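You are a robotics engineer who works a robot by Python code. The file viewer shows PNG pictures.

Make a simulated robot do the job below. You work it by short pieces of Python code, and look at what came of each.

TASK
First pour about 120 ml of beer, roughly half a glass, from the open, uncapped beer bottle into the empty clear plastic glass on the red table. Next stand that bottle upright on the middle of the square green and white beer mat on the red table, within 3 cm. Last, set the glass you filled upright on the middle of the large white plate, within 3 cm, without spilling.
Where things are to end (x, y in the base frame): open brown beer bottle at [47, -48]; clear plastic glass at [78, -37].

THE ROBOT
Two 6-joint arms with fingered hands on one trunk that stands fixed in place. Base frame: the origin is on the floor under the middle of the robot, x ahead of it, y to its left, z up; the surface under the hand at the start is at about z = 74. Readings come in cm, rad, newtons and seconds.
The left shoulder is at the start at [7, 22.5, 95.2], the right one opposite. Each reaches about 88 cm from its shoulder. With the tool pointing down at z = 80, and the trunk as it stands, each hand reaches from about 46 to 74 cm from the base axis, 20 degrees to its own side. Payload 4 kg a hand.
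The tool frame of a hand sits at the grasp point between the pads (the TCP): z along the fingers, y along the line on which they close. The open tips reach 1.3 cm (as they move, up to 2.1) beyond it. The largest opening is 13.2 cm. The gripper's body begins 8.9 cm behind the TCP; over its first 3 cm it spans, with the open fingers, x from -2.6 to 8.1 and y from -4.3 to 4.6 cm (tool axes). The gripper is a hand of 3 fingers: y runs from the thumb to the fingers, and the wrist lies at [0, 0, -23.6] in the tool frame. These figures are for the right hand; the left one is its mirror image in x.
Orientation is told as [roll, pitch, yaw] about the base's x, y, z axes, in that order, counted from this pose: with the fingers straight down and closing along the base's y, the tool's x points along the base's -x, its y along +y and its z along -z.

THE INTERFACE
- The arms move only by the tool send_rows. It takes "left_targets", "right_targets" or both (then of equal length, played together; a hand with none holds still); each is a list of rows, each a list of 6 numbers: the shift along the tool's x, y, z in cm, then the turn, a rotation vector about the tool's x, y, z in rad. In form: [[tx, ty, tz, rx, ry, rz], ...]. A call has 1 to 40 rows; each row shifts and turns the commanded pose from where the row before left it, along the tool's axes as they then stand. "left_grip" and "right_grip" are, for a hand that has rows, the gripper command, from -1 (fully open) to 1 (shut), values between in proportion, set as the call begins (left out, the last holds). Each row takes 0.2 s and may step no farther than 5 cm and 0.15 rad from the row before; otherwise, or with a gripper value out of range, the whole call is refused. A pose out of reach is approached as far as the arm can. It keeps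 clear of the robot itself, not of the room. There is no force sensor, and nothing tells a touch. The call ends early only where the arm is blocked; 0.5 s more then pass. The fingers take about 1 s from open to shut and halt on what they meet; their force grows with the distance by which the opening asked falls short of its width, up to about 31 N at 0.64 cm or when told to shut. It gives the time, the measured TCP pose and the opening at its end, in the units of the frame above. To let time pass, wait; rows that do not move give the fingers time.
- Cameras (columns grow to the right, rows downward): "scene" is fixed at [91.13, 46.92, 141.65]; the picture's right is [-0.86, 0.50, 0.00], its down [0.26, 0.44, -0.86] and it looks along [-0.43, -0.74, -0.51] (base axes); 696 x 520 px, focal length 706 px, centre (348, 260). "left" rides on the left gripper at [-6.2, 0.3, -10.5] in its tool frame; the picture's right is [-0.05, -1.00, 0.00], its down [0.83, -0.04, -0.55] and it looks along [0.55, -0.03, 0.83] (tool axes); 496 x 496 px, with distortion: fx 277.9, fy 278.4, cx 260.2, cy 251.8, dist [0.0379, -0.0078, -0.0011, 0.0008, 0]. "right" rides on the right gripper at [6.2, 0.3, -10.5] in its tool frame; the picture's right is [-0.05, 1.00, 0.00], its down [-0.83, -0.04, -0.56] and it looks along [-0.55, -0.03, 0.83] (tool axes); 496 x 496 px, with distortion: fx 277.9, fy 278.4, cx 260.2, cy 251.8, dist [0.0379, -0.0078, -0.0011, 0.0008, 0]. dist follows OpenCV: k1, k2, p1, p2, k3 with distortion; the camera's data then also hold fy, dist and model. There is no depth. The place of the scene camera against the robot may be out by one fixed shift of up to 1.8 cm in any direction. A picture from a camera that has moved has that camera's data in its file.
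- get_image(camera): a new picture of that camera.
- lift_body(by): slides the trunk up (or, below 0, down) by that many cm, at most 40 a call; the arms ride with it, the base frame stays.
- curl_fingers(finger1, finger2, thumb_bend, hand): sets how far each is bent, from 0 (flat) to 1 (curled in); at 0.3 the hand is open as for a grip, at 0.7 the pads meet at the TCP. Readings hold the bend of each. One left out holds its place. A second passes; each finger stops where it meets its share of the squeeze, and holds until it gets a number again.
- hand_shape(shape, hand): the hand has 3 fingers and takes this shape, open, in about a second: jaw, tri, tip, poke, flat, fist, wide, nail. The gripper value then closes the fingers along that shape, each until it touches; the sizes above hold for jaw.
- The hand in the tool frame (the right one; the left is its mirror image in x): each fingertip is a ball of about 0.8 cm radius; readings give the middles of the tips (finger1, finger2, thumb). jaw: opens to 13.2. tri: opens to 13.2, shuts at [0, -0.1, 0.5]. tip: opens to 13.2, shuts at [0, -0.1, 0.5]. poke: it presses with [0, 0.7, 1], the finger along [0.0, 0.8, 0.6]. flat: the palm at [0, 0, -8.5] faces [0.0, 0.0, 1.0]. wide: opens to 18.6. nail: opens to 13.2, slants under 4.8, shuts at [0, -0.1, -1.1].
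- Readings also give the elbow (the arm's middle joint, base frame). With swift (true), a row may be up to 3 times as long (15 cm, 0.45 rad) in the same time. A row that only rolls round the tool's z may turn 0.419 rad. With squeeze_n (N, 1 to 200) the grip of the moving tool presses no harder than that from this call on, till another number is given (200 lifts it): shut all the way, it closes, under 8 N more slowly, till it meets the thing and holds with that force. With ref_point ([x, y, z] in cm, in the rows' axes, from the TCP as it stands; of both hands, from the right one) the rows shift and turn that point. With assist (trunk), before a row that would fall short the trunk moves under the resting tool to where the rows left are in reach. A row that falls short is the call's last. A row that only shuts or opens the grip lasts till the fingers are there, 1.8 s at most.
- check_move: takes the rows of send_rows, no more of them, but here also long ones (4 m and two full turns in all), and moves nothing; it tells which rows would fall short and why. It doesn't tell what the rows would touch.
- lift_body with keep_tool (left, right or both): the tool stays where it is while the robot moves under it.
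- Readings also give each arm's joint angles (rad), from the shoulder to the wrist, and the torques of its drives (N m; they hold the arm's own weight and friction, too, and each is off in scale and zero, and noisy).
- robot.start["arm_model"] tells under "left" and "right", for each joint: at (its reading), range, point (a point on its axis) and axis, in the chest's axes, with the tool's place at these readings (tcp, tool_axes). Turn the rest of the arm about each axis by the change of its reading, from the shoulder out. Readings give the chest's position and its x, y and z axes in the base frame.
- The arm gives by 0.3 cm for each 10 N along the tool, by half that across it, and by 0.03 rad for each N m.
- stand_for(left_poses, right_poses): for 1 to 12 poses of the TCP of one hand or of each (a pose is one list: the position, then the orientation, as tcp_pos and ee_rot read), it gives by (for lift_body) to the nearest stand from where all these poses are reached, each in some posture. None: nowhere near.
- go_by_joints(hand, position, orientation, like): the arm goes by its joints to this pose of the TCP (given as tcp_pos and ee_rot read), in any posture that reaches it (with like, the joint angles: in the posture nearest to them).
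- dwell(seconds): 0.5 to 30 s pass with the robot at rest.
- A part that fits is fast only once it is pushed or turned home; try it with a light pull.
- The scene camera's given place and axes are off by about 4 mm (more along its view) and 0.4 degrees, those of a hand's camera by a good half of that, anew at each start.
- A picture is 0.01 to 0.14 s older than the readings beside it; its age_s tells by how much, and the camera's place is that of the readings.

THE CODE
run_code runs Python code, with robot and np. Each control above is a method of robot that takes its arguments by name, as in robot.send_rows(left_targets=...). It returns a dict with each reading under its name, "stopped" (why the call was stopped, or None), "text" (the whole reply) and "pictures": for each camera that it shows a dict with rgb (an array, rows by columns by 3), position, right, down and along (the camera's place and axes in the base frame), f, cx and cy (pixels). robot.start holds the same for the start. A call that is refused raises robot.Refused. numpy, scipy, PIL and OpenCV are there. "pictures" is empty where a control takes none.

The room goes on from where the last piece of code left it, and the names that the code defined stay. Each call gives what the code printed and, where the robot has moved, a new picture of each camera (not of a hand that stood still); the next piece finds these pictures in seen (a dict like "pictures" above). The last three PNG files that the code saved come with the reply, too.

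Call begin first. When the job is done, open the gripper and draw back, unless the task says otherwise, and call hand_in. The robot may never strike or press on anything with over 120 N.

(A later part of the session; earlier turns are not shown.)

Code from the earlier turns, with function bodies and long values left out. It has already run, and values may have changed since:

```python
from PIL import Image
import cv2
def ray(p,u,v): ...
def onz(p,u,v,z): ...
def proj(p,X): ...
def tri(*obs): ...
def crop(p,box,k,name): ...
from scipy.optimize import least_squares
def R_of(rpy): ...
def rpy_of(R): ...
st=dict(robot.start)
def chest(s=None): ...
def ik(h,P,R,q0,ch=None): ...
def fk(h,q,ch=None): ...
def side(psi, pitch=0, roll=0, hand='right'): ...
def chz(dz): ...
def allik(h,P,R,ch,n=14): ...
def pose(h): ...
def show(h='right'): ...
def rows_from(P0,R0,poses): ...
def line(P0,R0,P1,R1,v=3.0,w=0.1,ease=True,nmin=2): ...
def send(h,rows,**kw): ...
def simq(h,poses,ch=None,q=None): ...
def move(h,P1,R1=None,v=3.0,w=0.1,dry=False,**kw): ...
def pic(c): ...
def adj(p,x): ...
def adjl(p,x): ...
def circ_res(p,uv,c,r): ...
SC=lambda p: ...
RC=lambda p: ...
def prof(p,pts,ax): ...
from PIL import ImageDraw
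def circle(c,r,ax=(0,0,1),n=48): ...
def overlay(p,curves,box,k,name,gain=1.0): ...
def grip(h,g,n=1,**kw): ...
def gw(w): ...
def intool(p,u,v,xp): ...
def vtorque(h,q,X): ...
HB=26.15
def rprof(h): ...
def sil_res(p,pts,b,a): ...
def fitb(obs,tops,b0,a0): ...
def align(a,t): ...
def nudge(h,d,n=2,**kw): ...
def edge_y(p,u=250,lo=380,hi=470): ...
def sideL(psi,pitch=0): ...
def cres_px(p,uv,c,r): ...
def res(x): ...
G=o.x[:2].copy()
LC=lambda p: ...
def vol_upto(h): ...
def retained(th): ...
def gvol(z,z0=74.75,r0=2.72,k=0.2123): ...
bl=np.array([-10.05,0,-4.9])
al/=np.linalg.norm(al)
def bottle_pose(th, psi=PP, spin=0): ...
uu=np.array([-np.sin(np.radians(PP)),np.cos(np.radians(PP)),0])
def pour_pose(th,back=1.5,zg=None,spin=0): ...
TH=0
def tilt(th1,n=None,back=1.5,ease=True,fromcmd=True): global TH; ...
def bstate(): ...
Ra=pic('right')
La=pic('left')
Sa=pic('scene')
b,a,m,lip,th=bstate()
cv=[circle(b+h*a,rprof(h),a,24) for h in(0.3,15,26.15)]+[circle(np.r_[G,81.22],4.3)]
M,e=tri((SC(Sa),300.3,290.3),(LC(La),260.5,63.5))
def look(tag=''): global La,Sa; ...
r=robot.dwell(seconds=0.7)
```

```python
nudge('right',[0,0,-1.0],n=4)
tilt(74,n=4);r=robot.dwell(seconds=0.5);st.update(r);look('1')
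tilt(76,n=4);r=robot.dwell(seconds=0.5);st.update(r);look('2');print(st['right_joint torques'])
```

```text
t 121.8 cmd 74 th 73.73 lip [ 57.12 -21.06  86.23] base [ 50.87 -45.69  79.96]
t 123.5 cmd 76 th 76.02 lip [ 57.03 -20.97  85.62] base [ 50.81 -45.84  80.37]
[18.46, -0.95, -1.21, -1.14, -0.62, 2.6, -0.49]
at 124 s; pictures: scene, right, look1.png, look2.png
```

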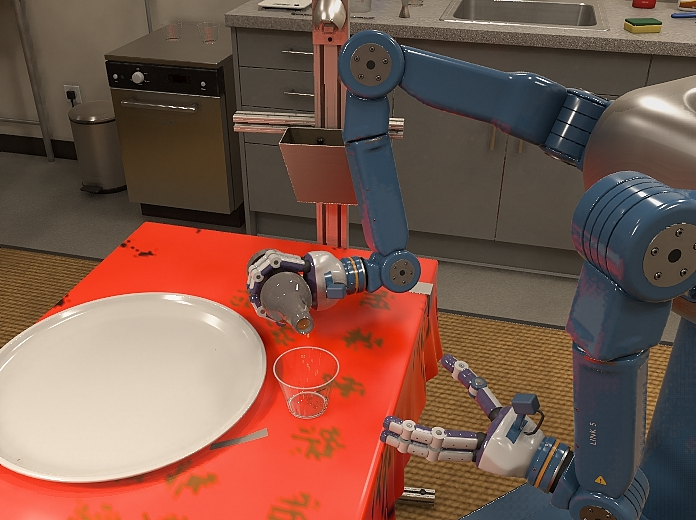

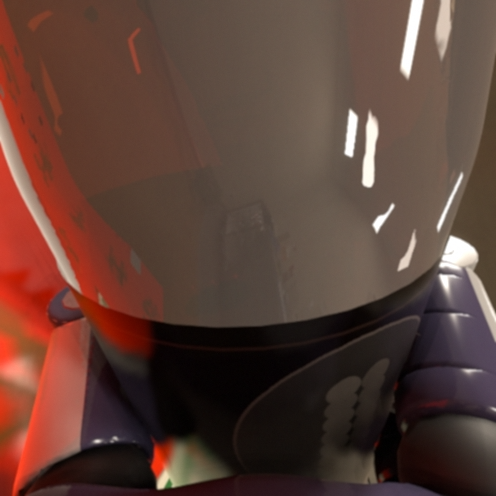

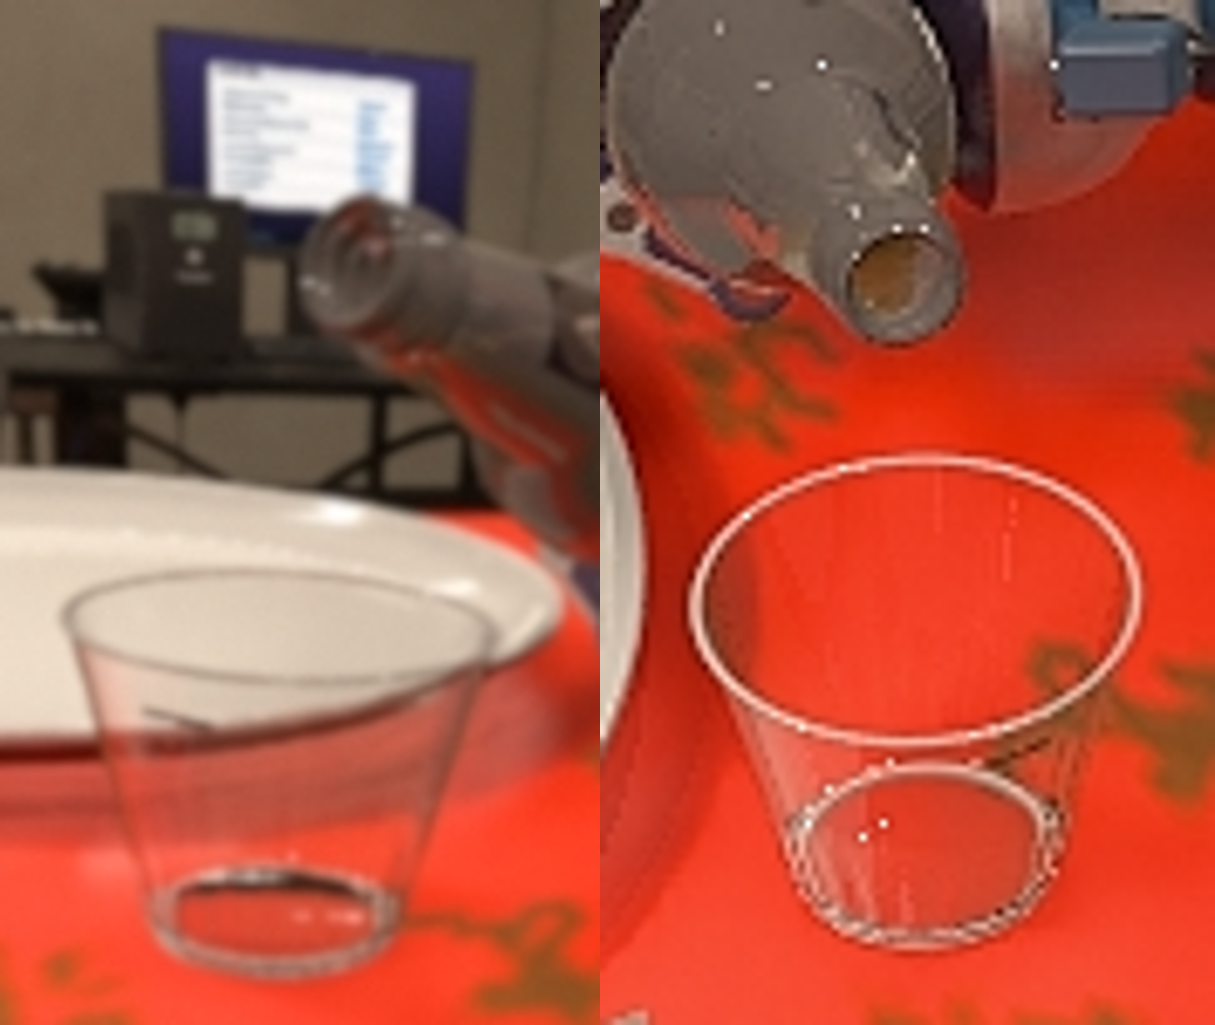

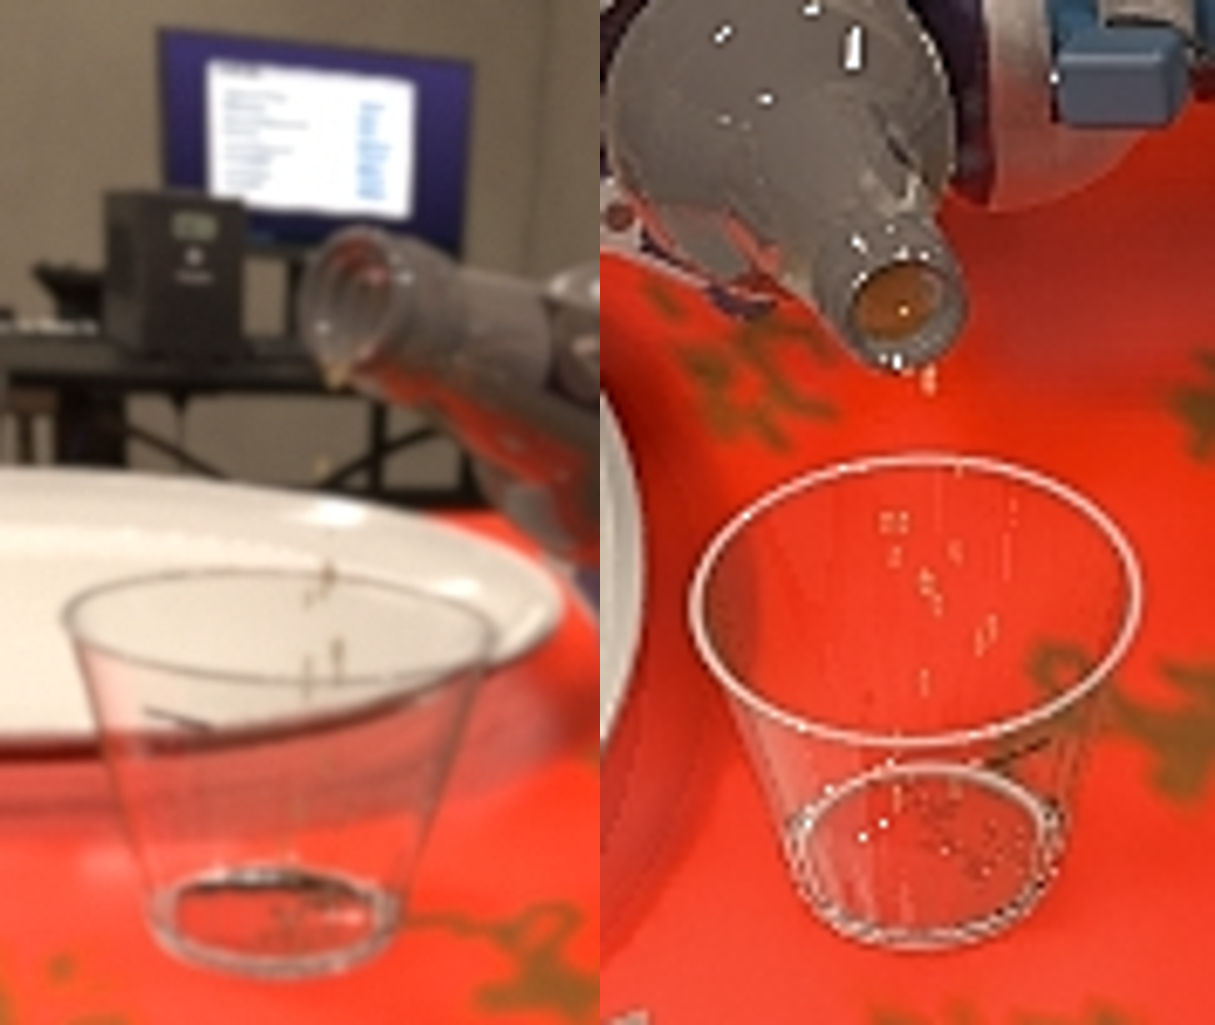

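```python
tilt(78,n=3);r=robot.dwell(seconds=0.5);st.update(r);look('1')
tilt(79,n=2);r=robot.dwell(seconds=0.5);st.update(r);look('2')
```

```text
t 125.1 cmd 78 th 78.02 lip [ 57.02 -21.13  84.99] base [ 50.76 -46.17  80.64]
t 126.8 cmd 79 th 79.0 lip [ 56.82 -21.04  84.69] base [ 50.7  -46.19  80.78]
at 127 s; pictures: scene, look1.png, look2.png
```

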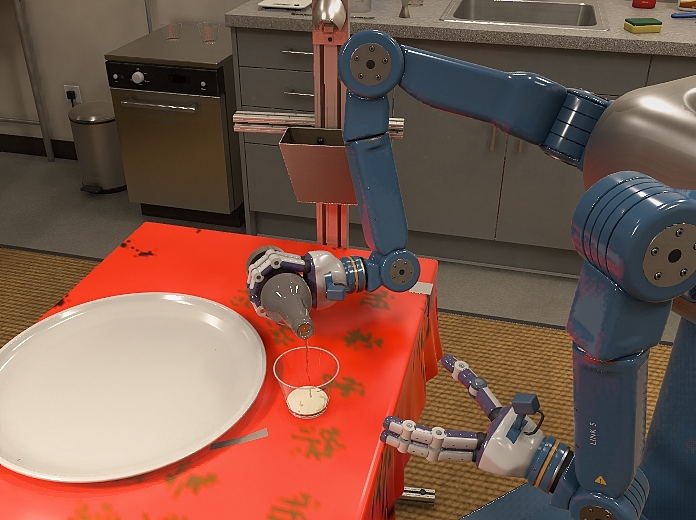

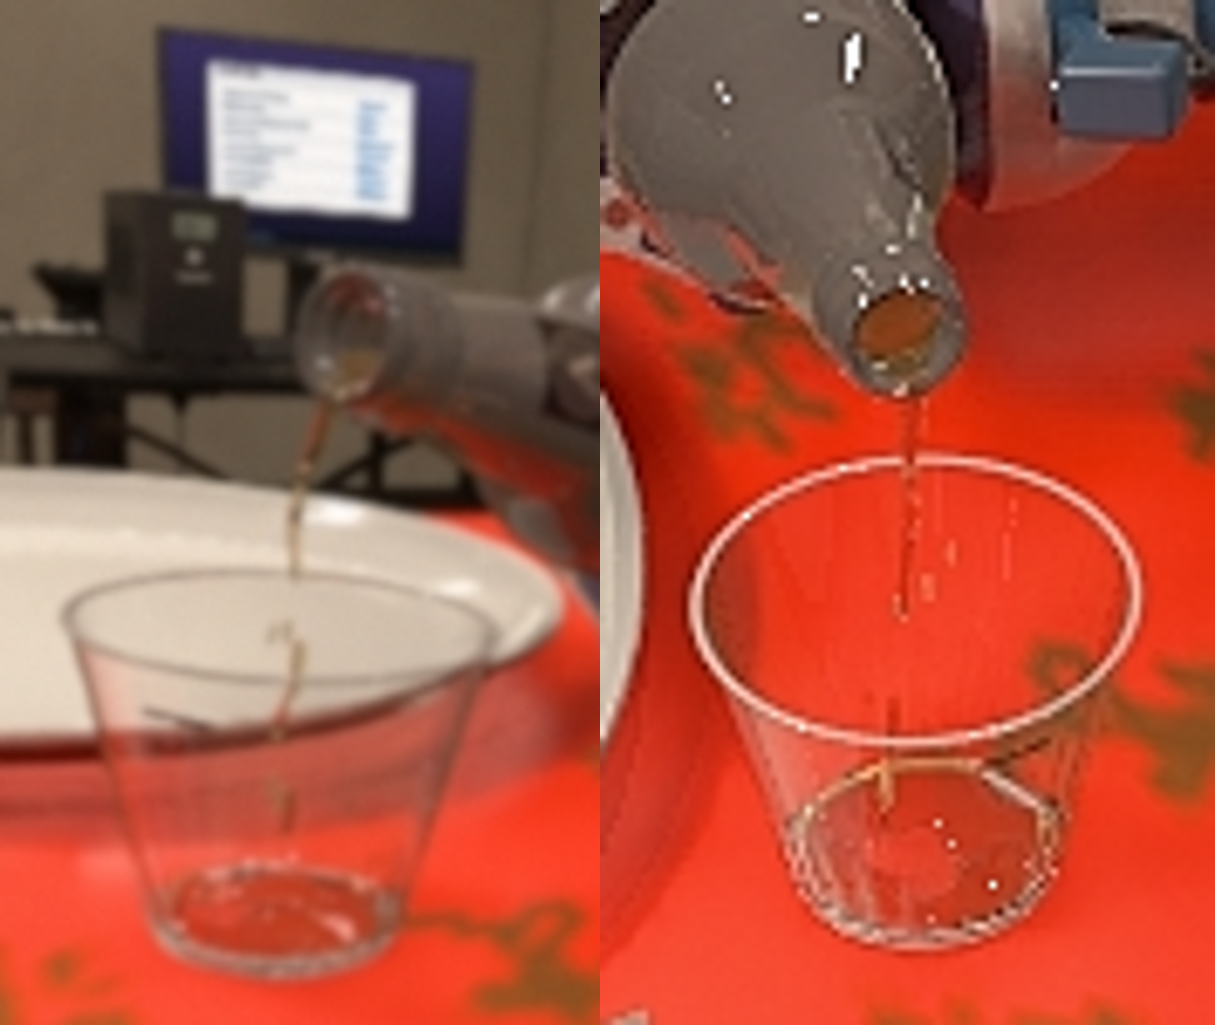

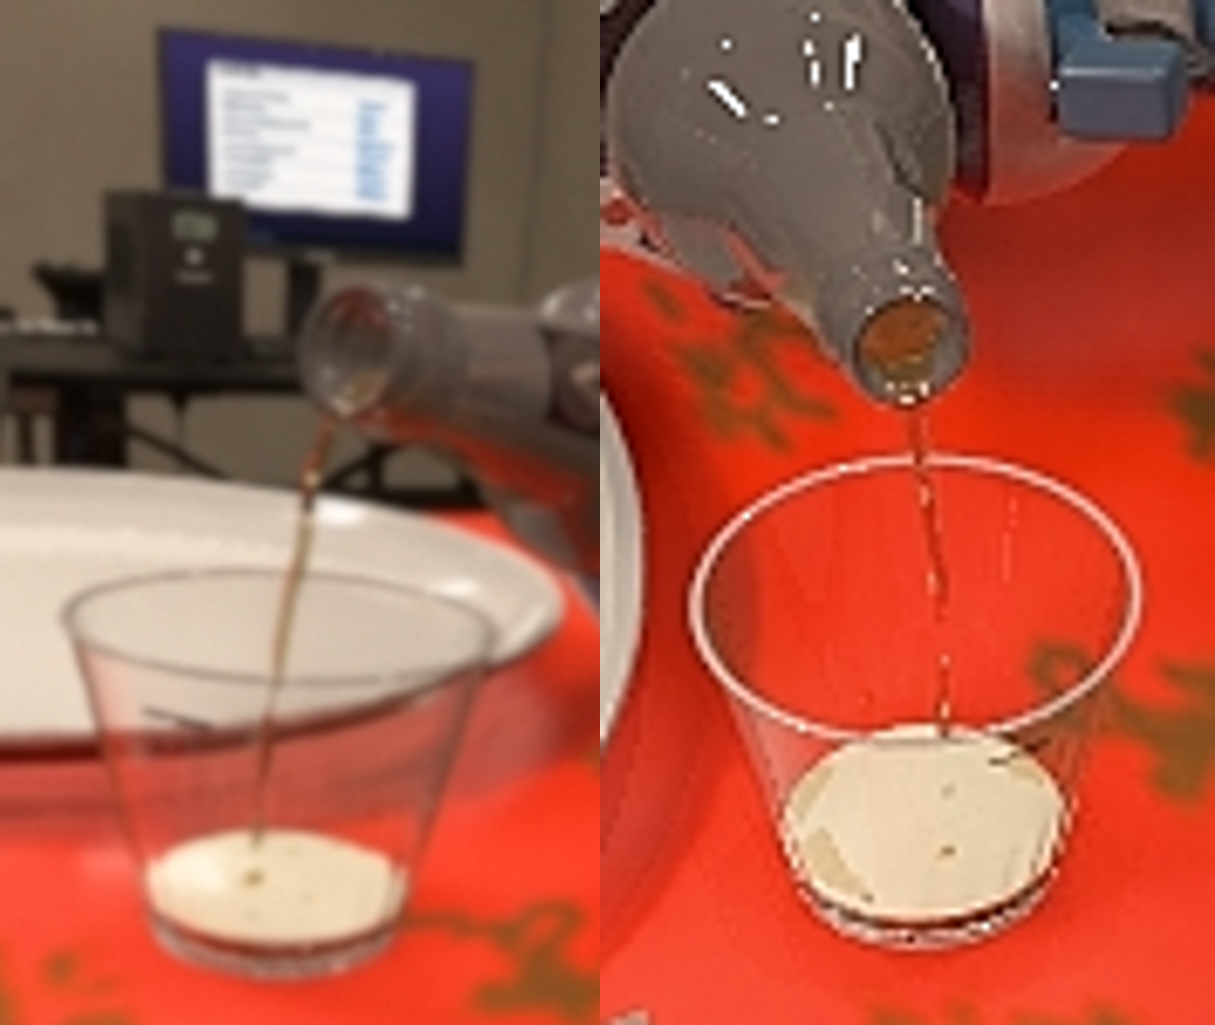

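```python
from scipy.optimize import brentq
def gr(z): return 2.72+0.2123*(z-74.75)
def wallprofile(p,az_off=0,zs=np.arange(74.5,81.3,0.05)):
    d=np.array(p['position'][:2])-G;a0=np.arctan2(d[1],d[0]);out=[]
    img=p['rgb'].astype(np.float32)
    for z in zs:
        aa=a0+np.radians(az_off+np.linspace(-12,12,9));X=np.c_[G[0]+gr(z)*np.cos(aa),G[1]+gr(z)*np.sin(aa),np.full(9,z)]
        uv=(proj(p,X)-0.5).astype(np.float32);out.append(cv2.remap(img,uv[:,0][None],uv[:,1][None],cv2.INTER_LINEAR)[0].mean(0))
    return zs,np.array(out)
def look(tag=''):
    global La,Sa
    La=pic('left');Sa=pic('scene');p=LC(La);box=(190,140,295,275);k=7
    A=Image.fromarray(La['rgb']).crop(box).resize((735,945),Image.BICUBIC);d=ImageDraw.Draw(A)
    dd=np.array(p['position'][:2])-G;dd/=np.linalg.norm(dd)
    for V in(0,30,60,90,120,150,180):
        z=brentq(lambda z:gvol(z)-V,74,82);u,v=(proj(p,np.r_[G+dd*gr(z),z])[0]-box[:2])*k
        d.line([u-12,v,u+12,v],fill=(0,255,255));d.text((u+16,v-5),str(V),fill=(0,255,255))
    B=Image.fromarray(Sa['rgb']).crop((265,295,350,430)).resize((595,945),Image.BICUBIC)
    im=Image.new('RGB',(1330,945));im.paste(A,(0,0));im.paste(B,(735,0));im.save(f'look{tag}.png')
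    b,a,m,lip,th=bstate();print('t',st['clock'],'cmd',TH,'th',round(th,2),'lip',lip)
tilt(80,n=3);r=robot.dwell(seconds=1.0);st.update(r);look('1')
```

```text
t 131.5 cmd 80 th 79.92 lip [ 56.99 -21.14  84.43]
at 132 s; pictures: scene, look1.png
```

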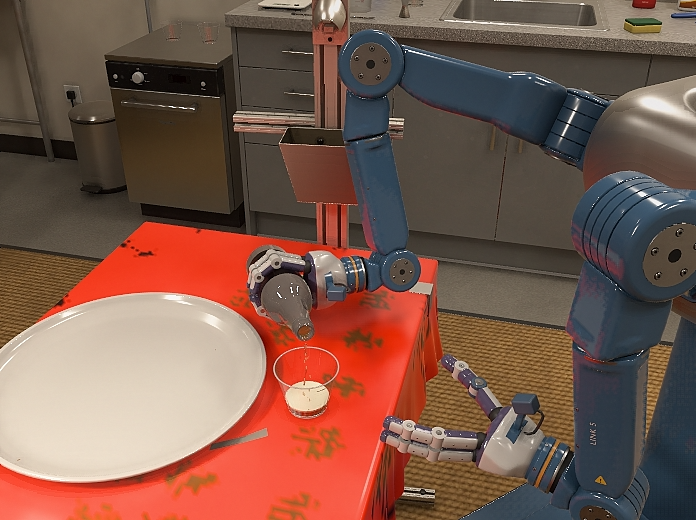

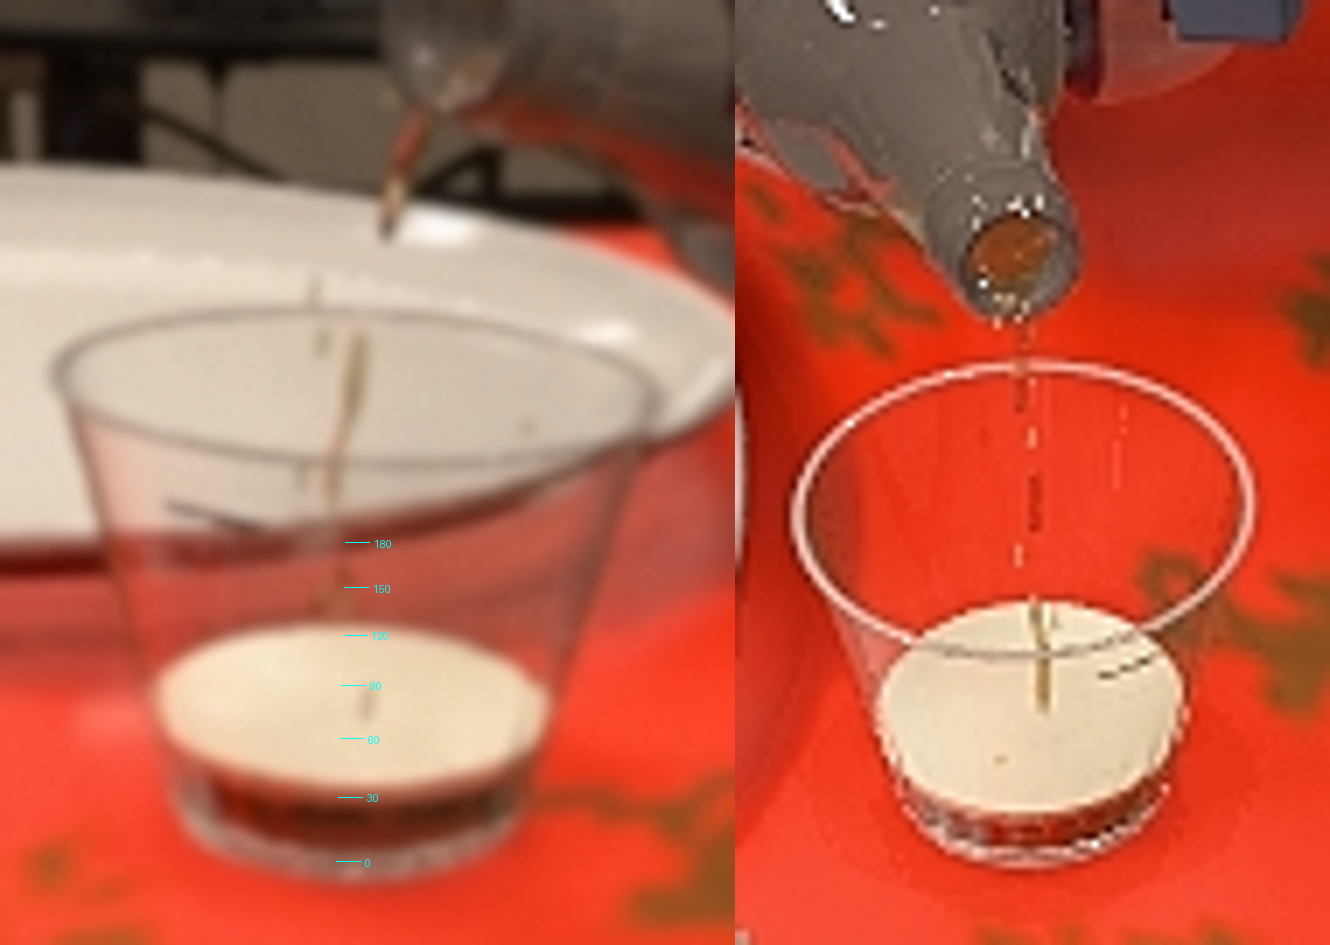

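```python
tilt(81,n=3);r=robot.dwell(seconds=1.5);st.update(r);look('1')
```

```text
t 136.6 cmd 81 th 80.72 lip [ 57.05 -21.15  84.16]
at 137 s; pictures: scene, look1.png
```

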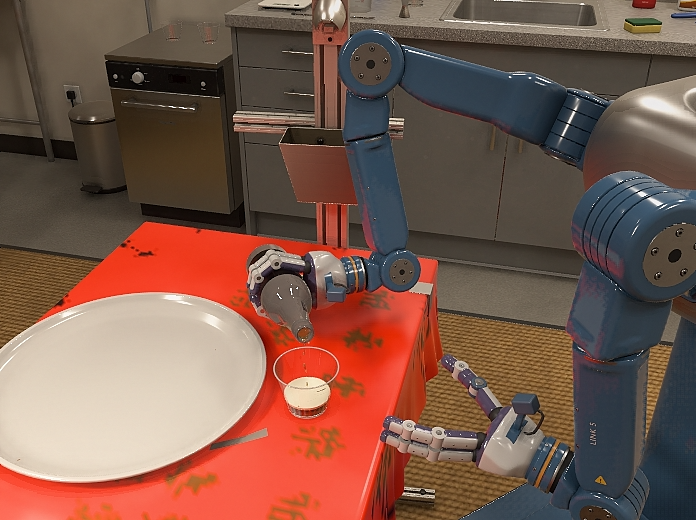

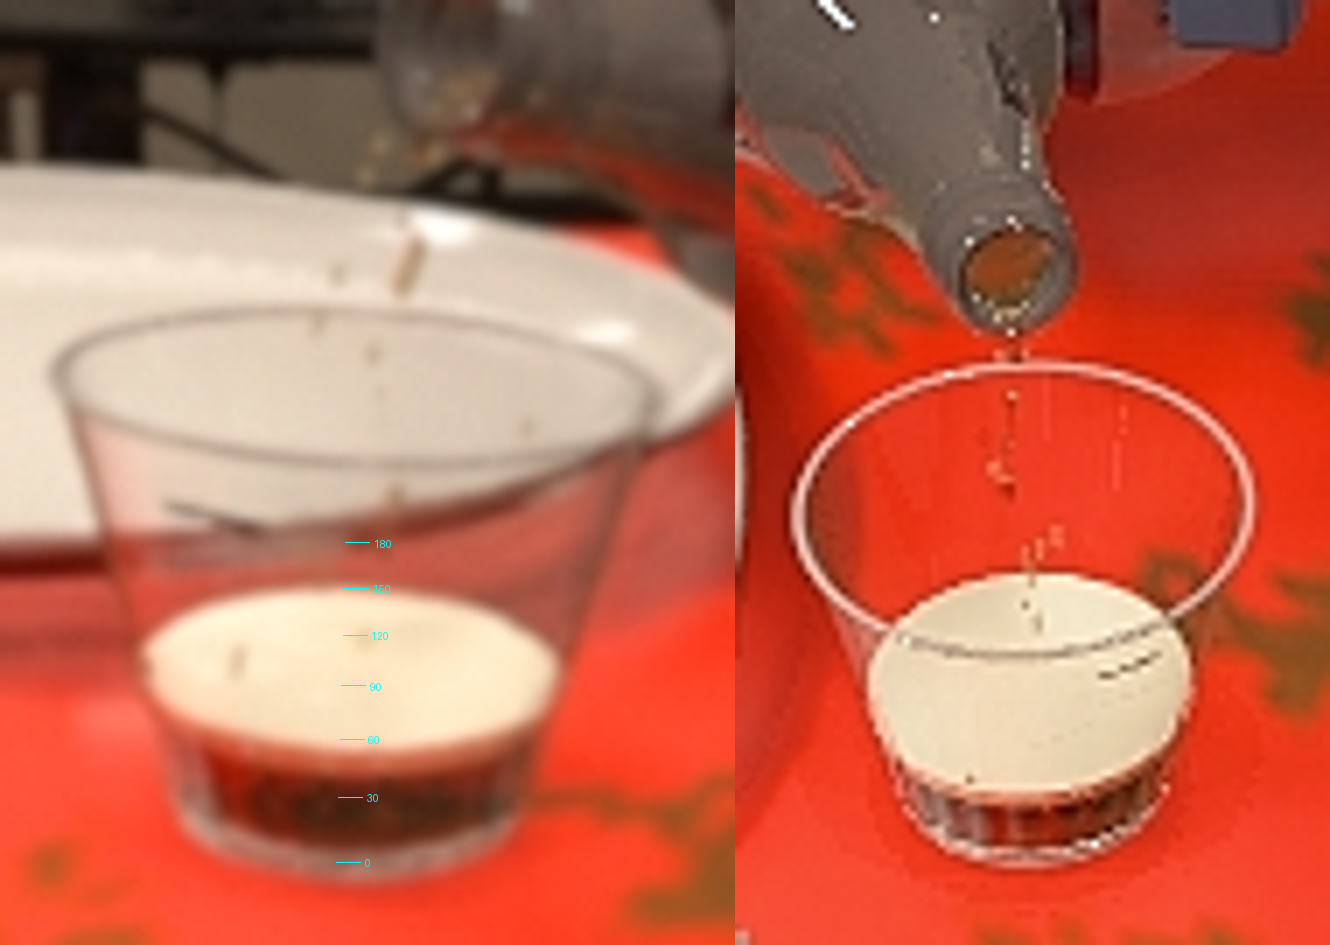

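```python
tilt(82.5,n=3);r=robot.dwell(seconds=1.5);st.update(r);look('1')
```

```text
t 141.7 cmd 82.5 th 82.38 lip [ 57.09 -21.05  83.75]
at 142 s; pictures: scene, look1.png
```

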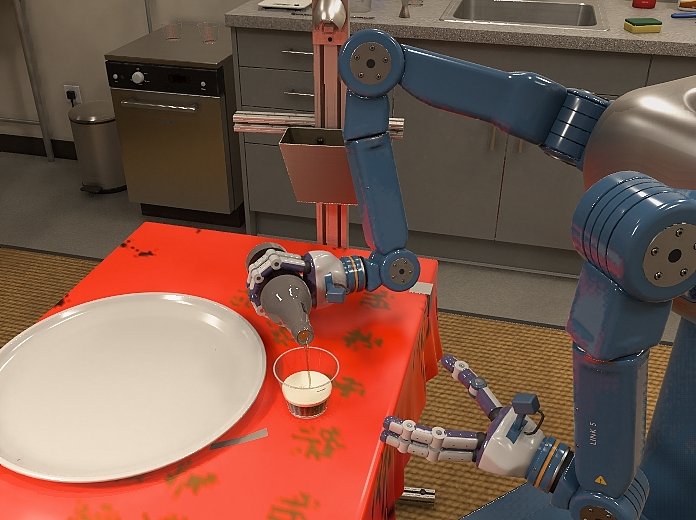

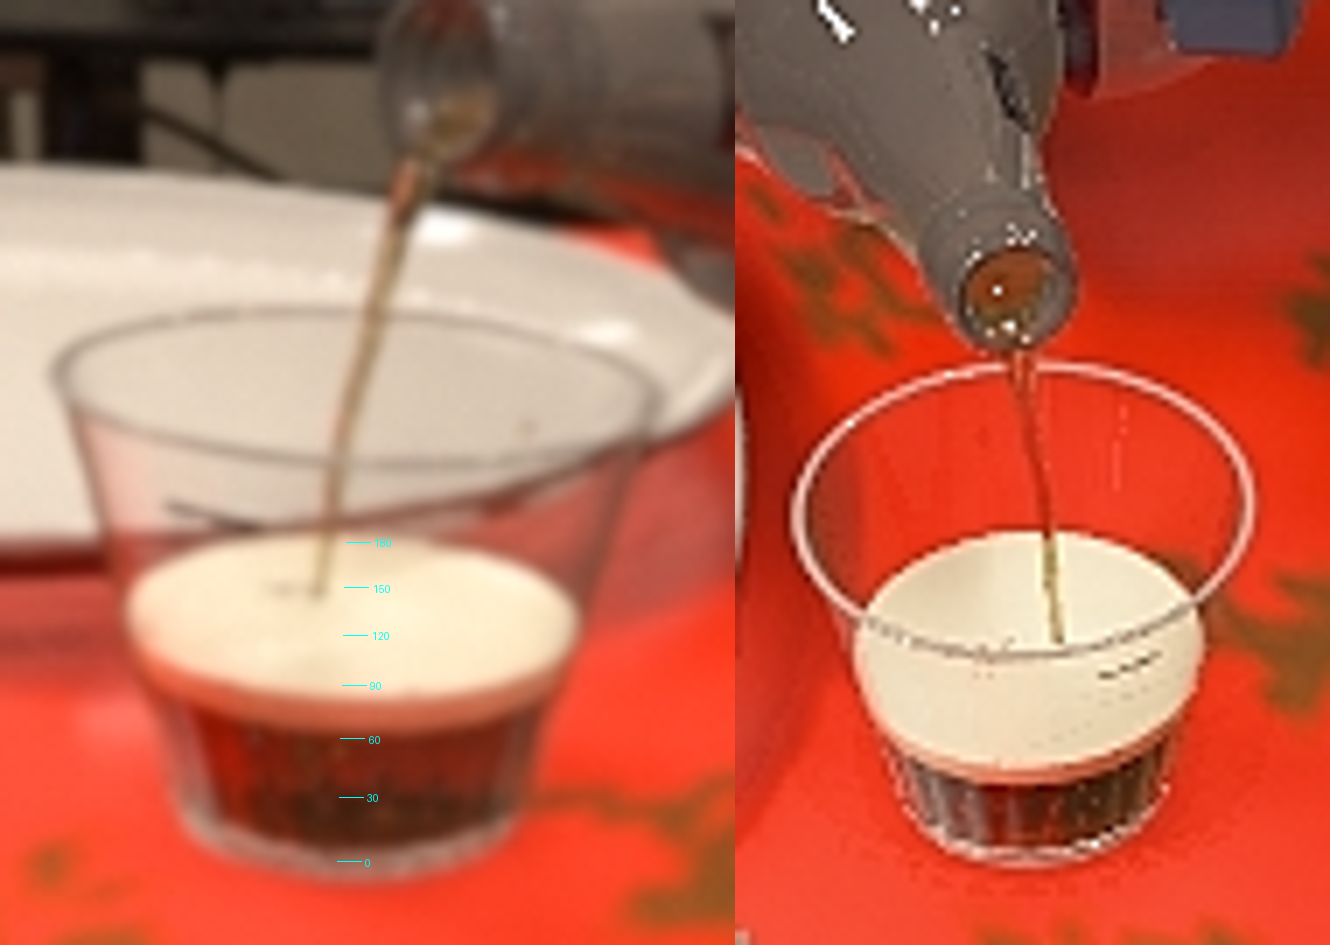

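```python
tilt(83.1,n=2);r=robot.dwell(seconds=1.0);st.update(r);look('1')
```

```text
t 146.2 cmd 83.1 th 83.02 lip [ 56.94 -21.05  83.68]
at 146 s; pictures: scene, look1.png
```

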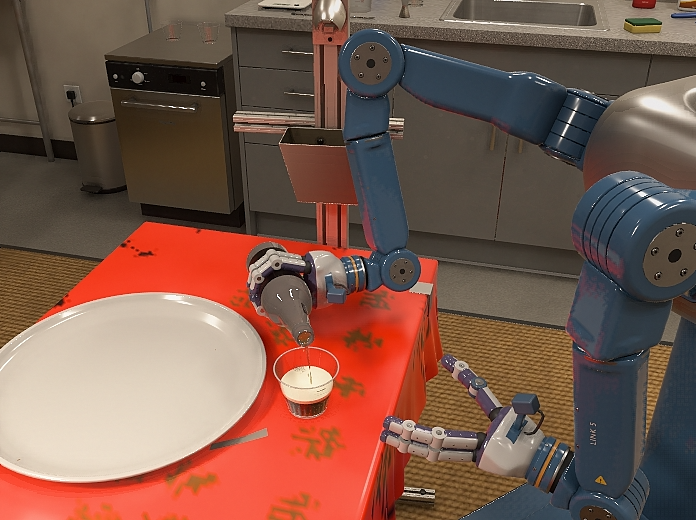

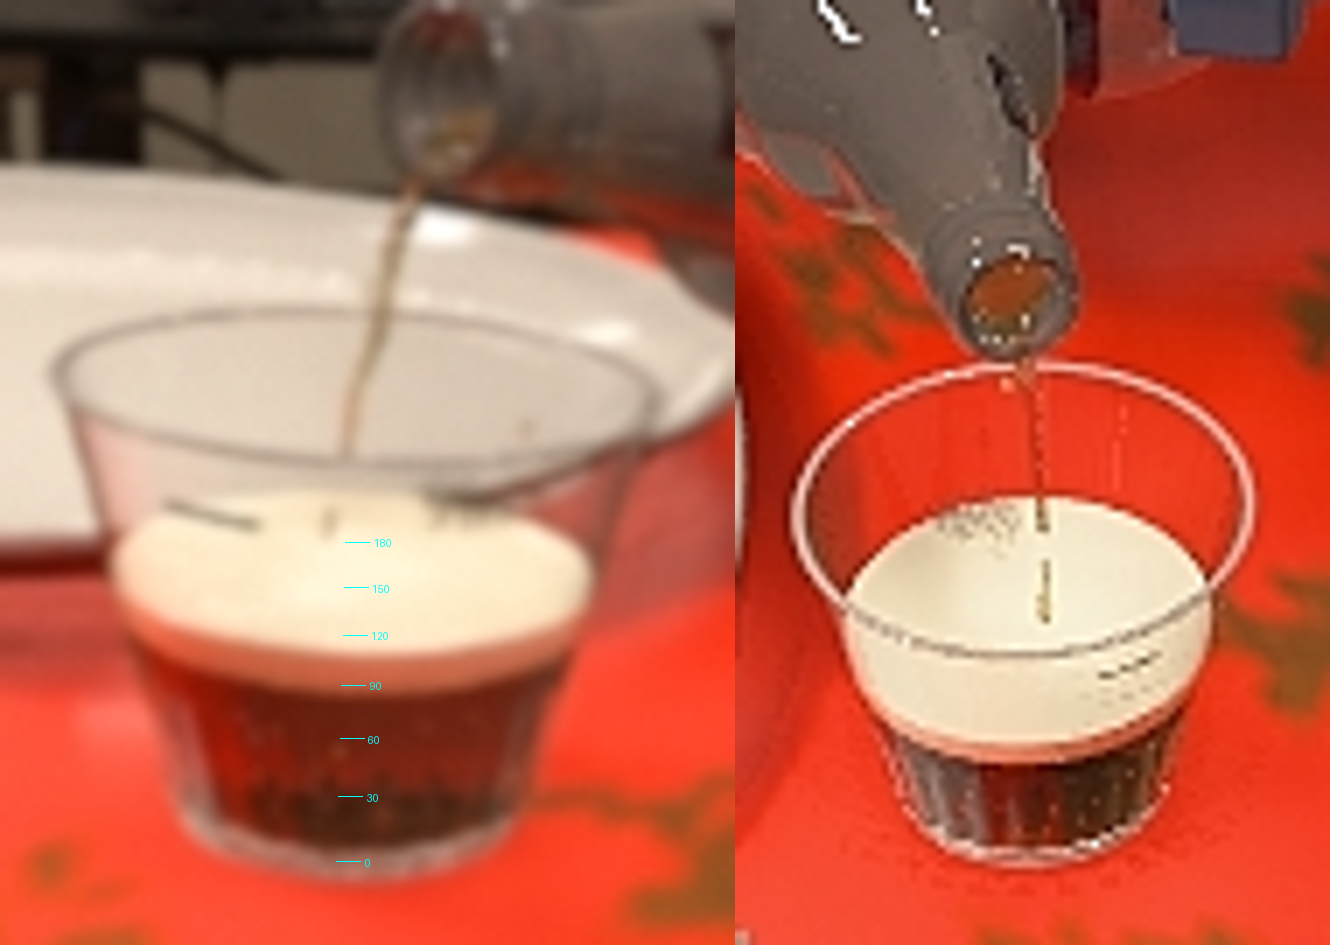

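```python
tilt(83.9,n=2);r=robot.dwell(seconds=1.8);st.update(r)
tilt(78,n=4);r=robot.dwell(seconds=2.0);st.update(r);look('1')
```

```text
t 154.7 cmd 78 th 77.9 lip [ 56.98 -21.05  85.14]
at 155 s; pictures: scene, right, look1.png
```

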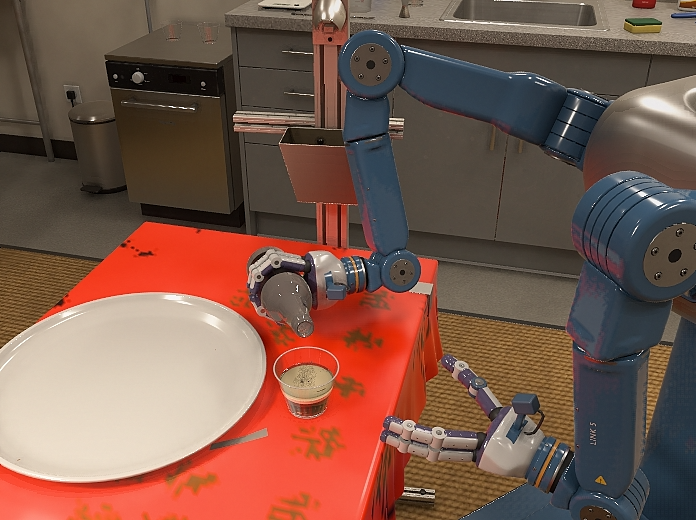

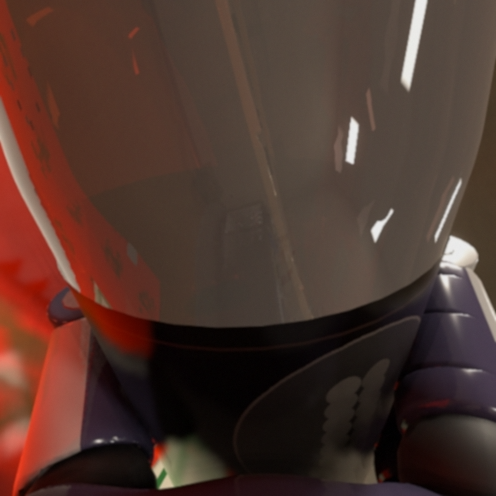

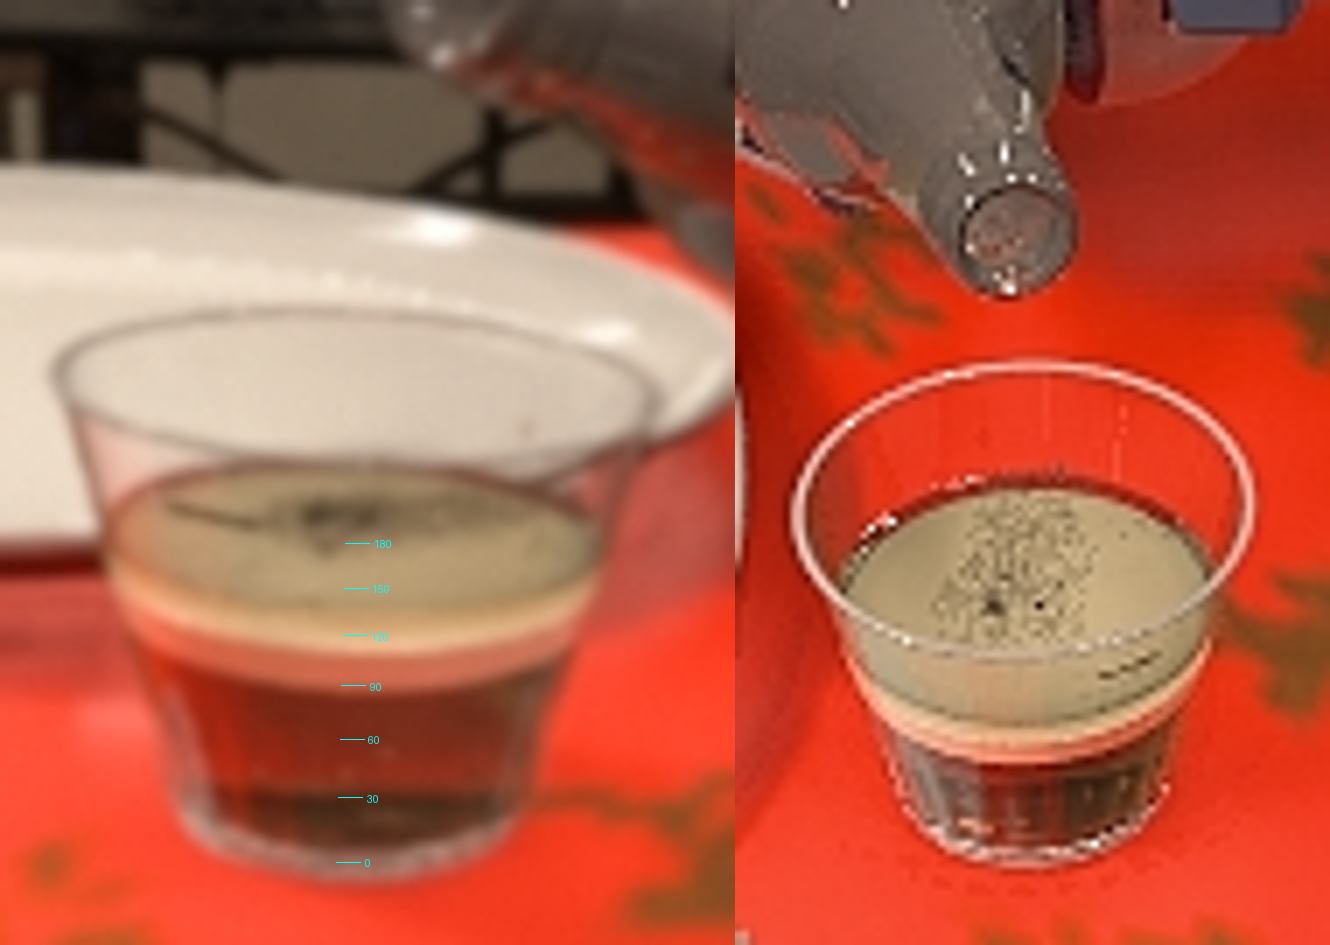

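```python
Lb,Sb=La,Sa
r=robot.dwell(seconds=3.0);st.update(r);look('1')
r=robot.dwell(seconds=10.0);st.update(r);look('2')
```

```text
t 157.7 cmd 78 th 77.9 lip [ 56.98 -21.06  85.14]
t 167.7 cmd 78 th 77.9 lip [ 56.98 -21.06  85.14]
at 168 s; pictures: scene, look1.png, look2.png
```

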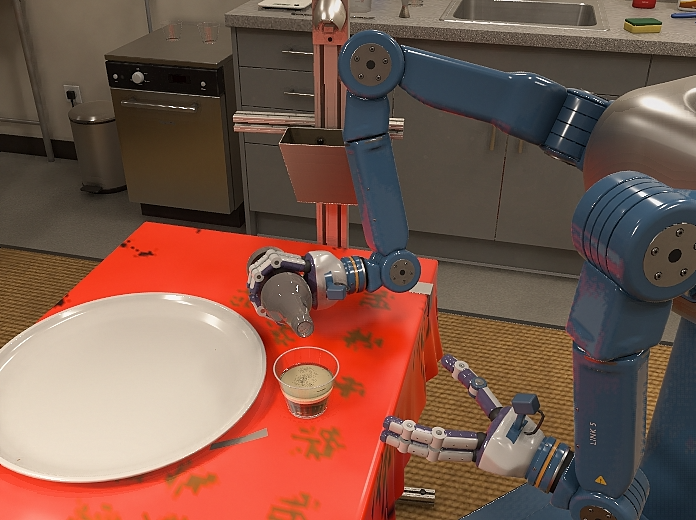

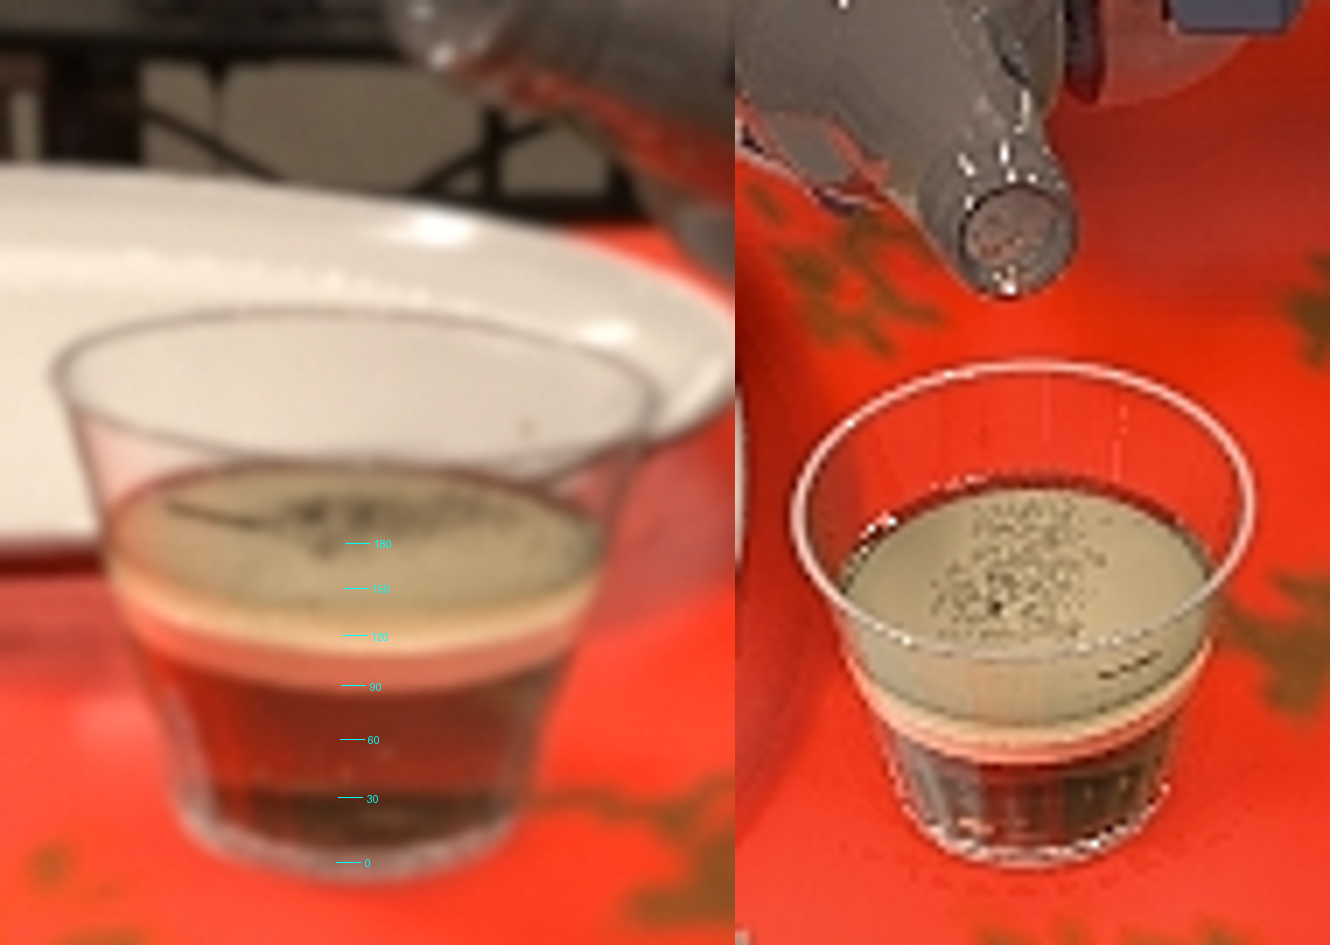

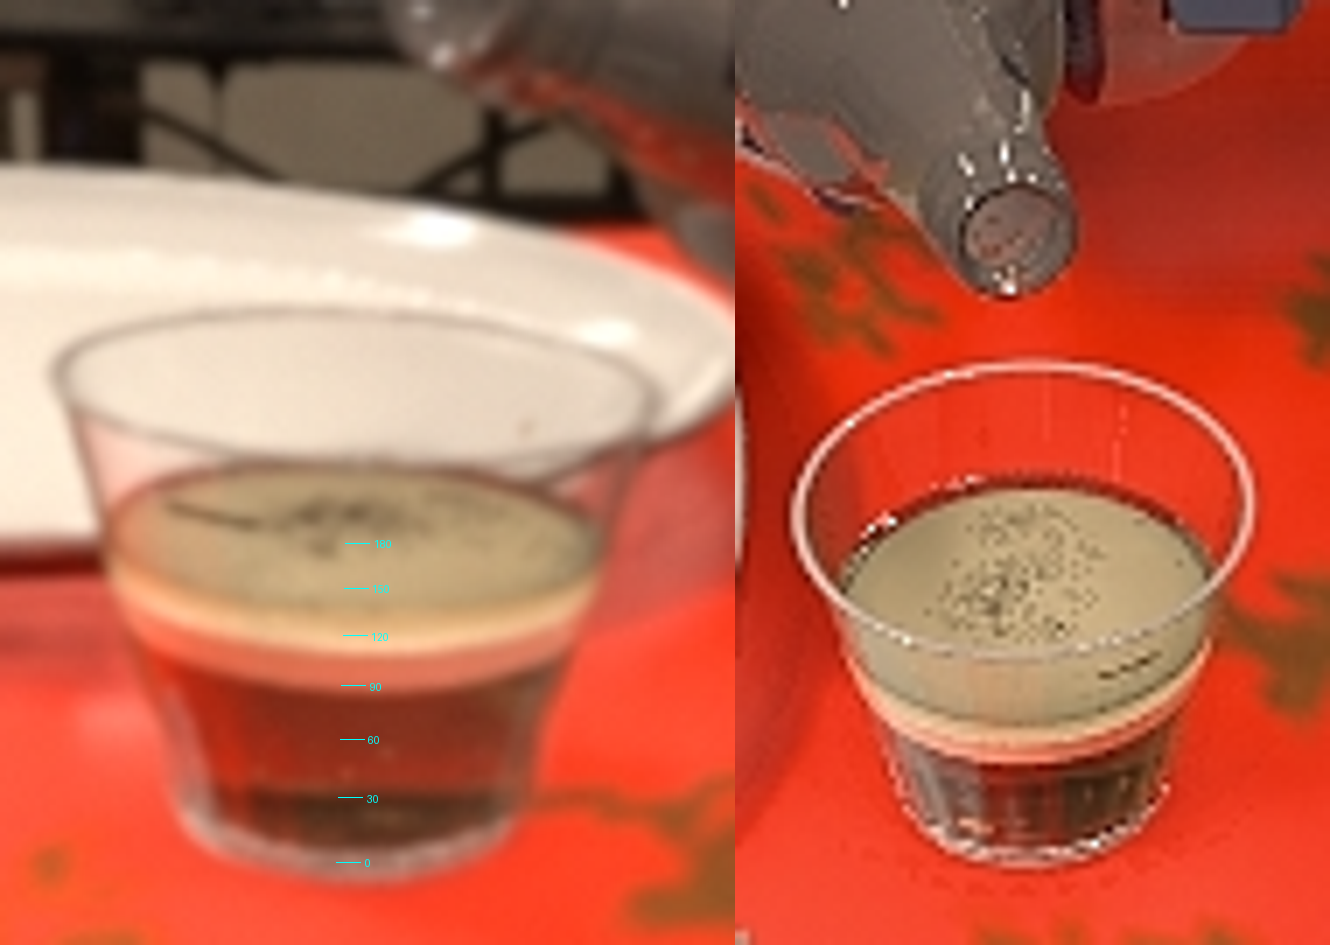

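```python
def lv(u,v): return np.array([u/7+190,v/7+140])
def sv(u,v): return np.array([(u-735)/7+265,v/7+295])
def level_of(p,uv):
    o=least_squares(lambda z:cres_px(p,uv,np.r_[G,z[0]],gr(z[0])),[78.8],diff_step=1e-4);return round(o.x[0],2),round(gvol(o.x[0]))
print('far edge left',level_of(LC(La),[lv(340,463),lv(200,478),lv(500,478)]))
print('near edge left',level_of(LC(La),[lv(360,620),lv(200,597),lv(520,606)]))
print('far edge scene',level_of(SC(Sa),[sv(1030,477),sv(900,515),sv(1160,510)]))
print('near edge scene',level_of(SC(Sa),[sv(1030,728),sv(900,693),sv(1160,688)]))
print('mark',level_of(LC(La),[lv(170,507),lv(255,525)]),level_of(SC(Sa),[sv(1100,677),sv(1160,656)]))
X,e=tri((LC(La),*lv(212,516)),(SC(Sa),*sv(1131,668)));print(X,e,gvol(X[2]),np.linalg.norm(X[:2]-G),gr(X[2]))
crop(La,(190,175,295,275),9,'a.png');crop(Sa,(265,340,350,425),11,'b.png')
```

```text
far edge left (np.float64(78.91), 132)
near edge left (np.float64(78.86), 130)
far edge scene (np.float64(78.95), 133)
near edge scene (np.float64(78.85), 129)
mark (np.float64(78.27), 106) (np.float64(79.91), 175)
[ 57.3  -15.46  80.24] [0.01, 0.01] 190.18011119706958 4.115964640569594 3.885926921903178
at 168 s; pictures: a.png, b.png
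```

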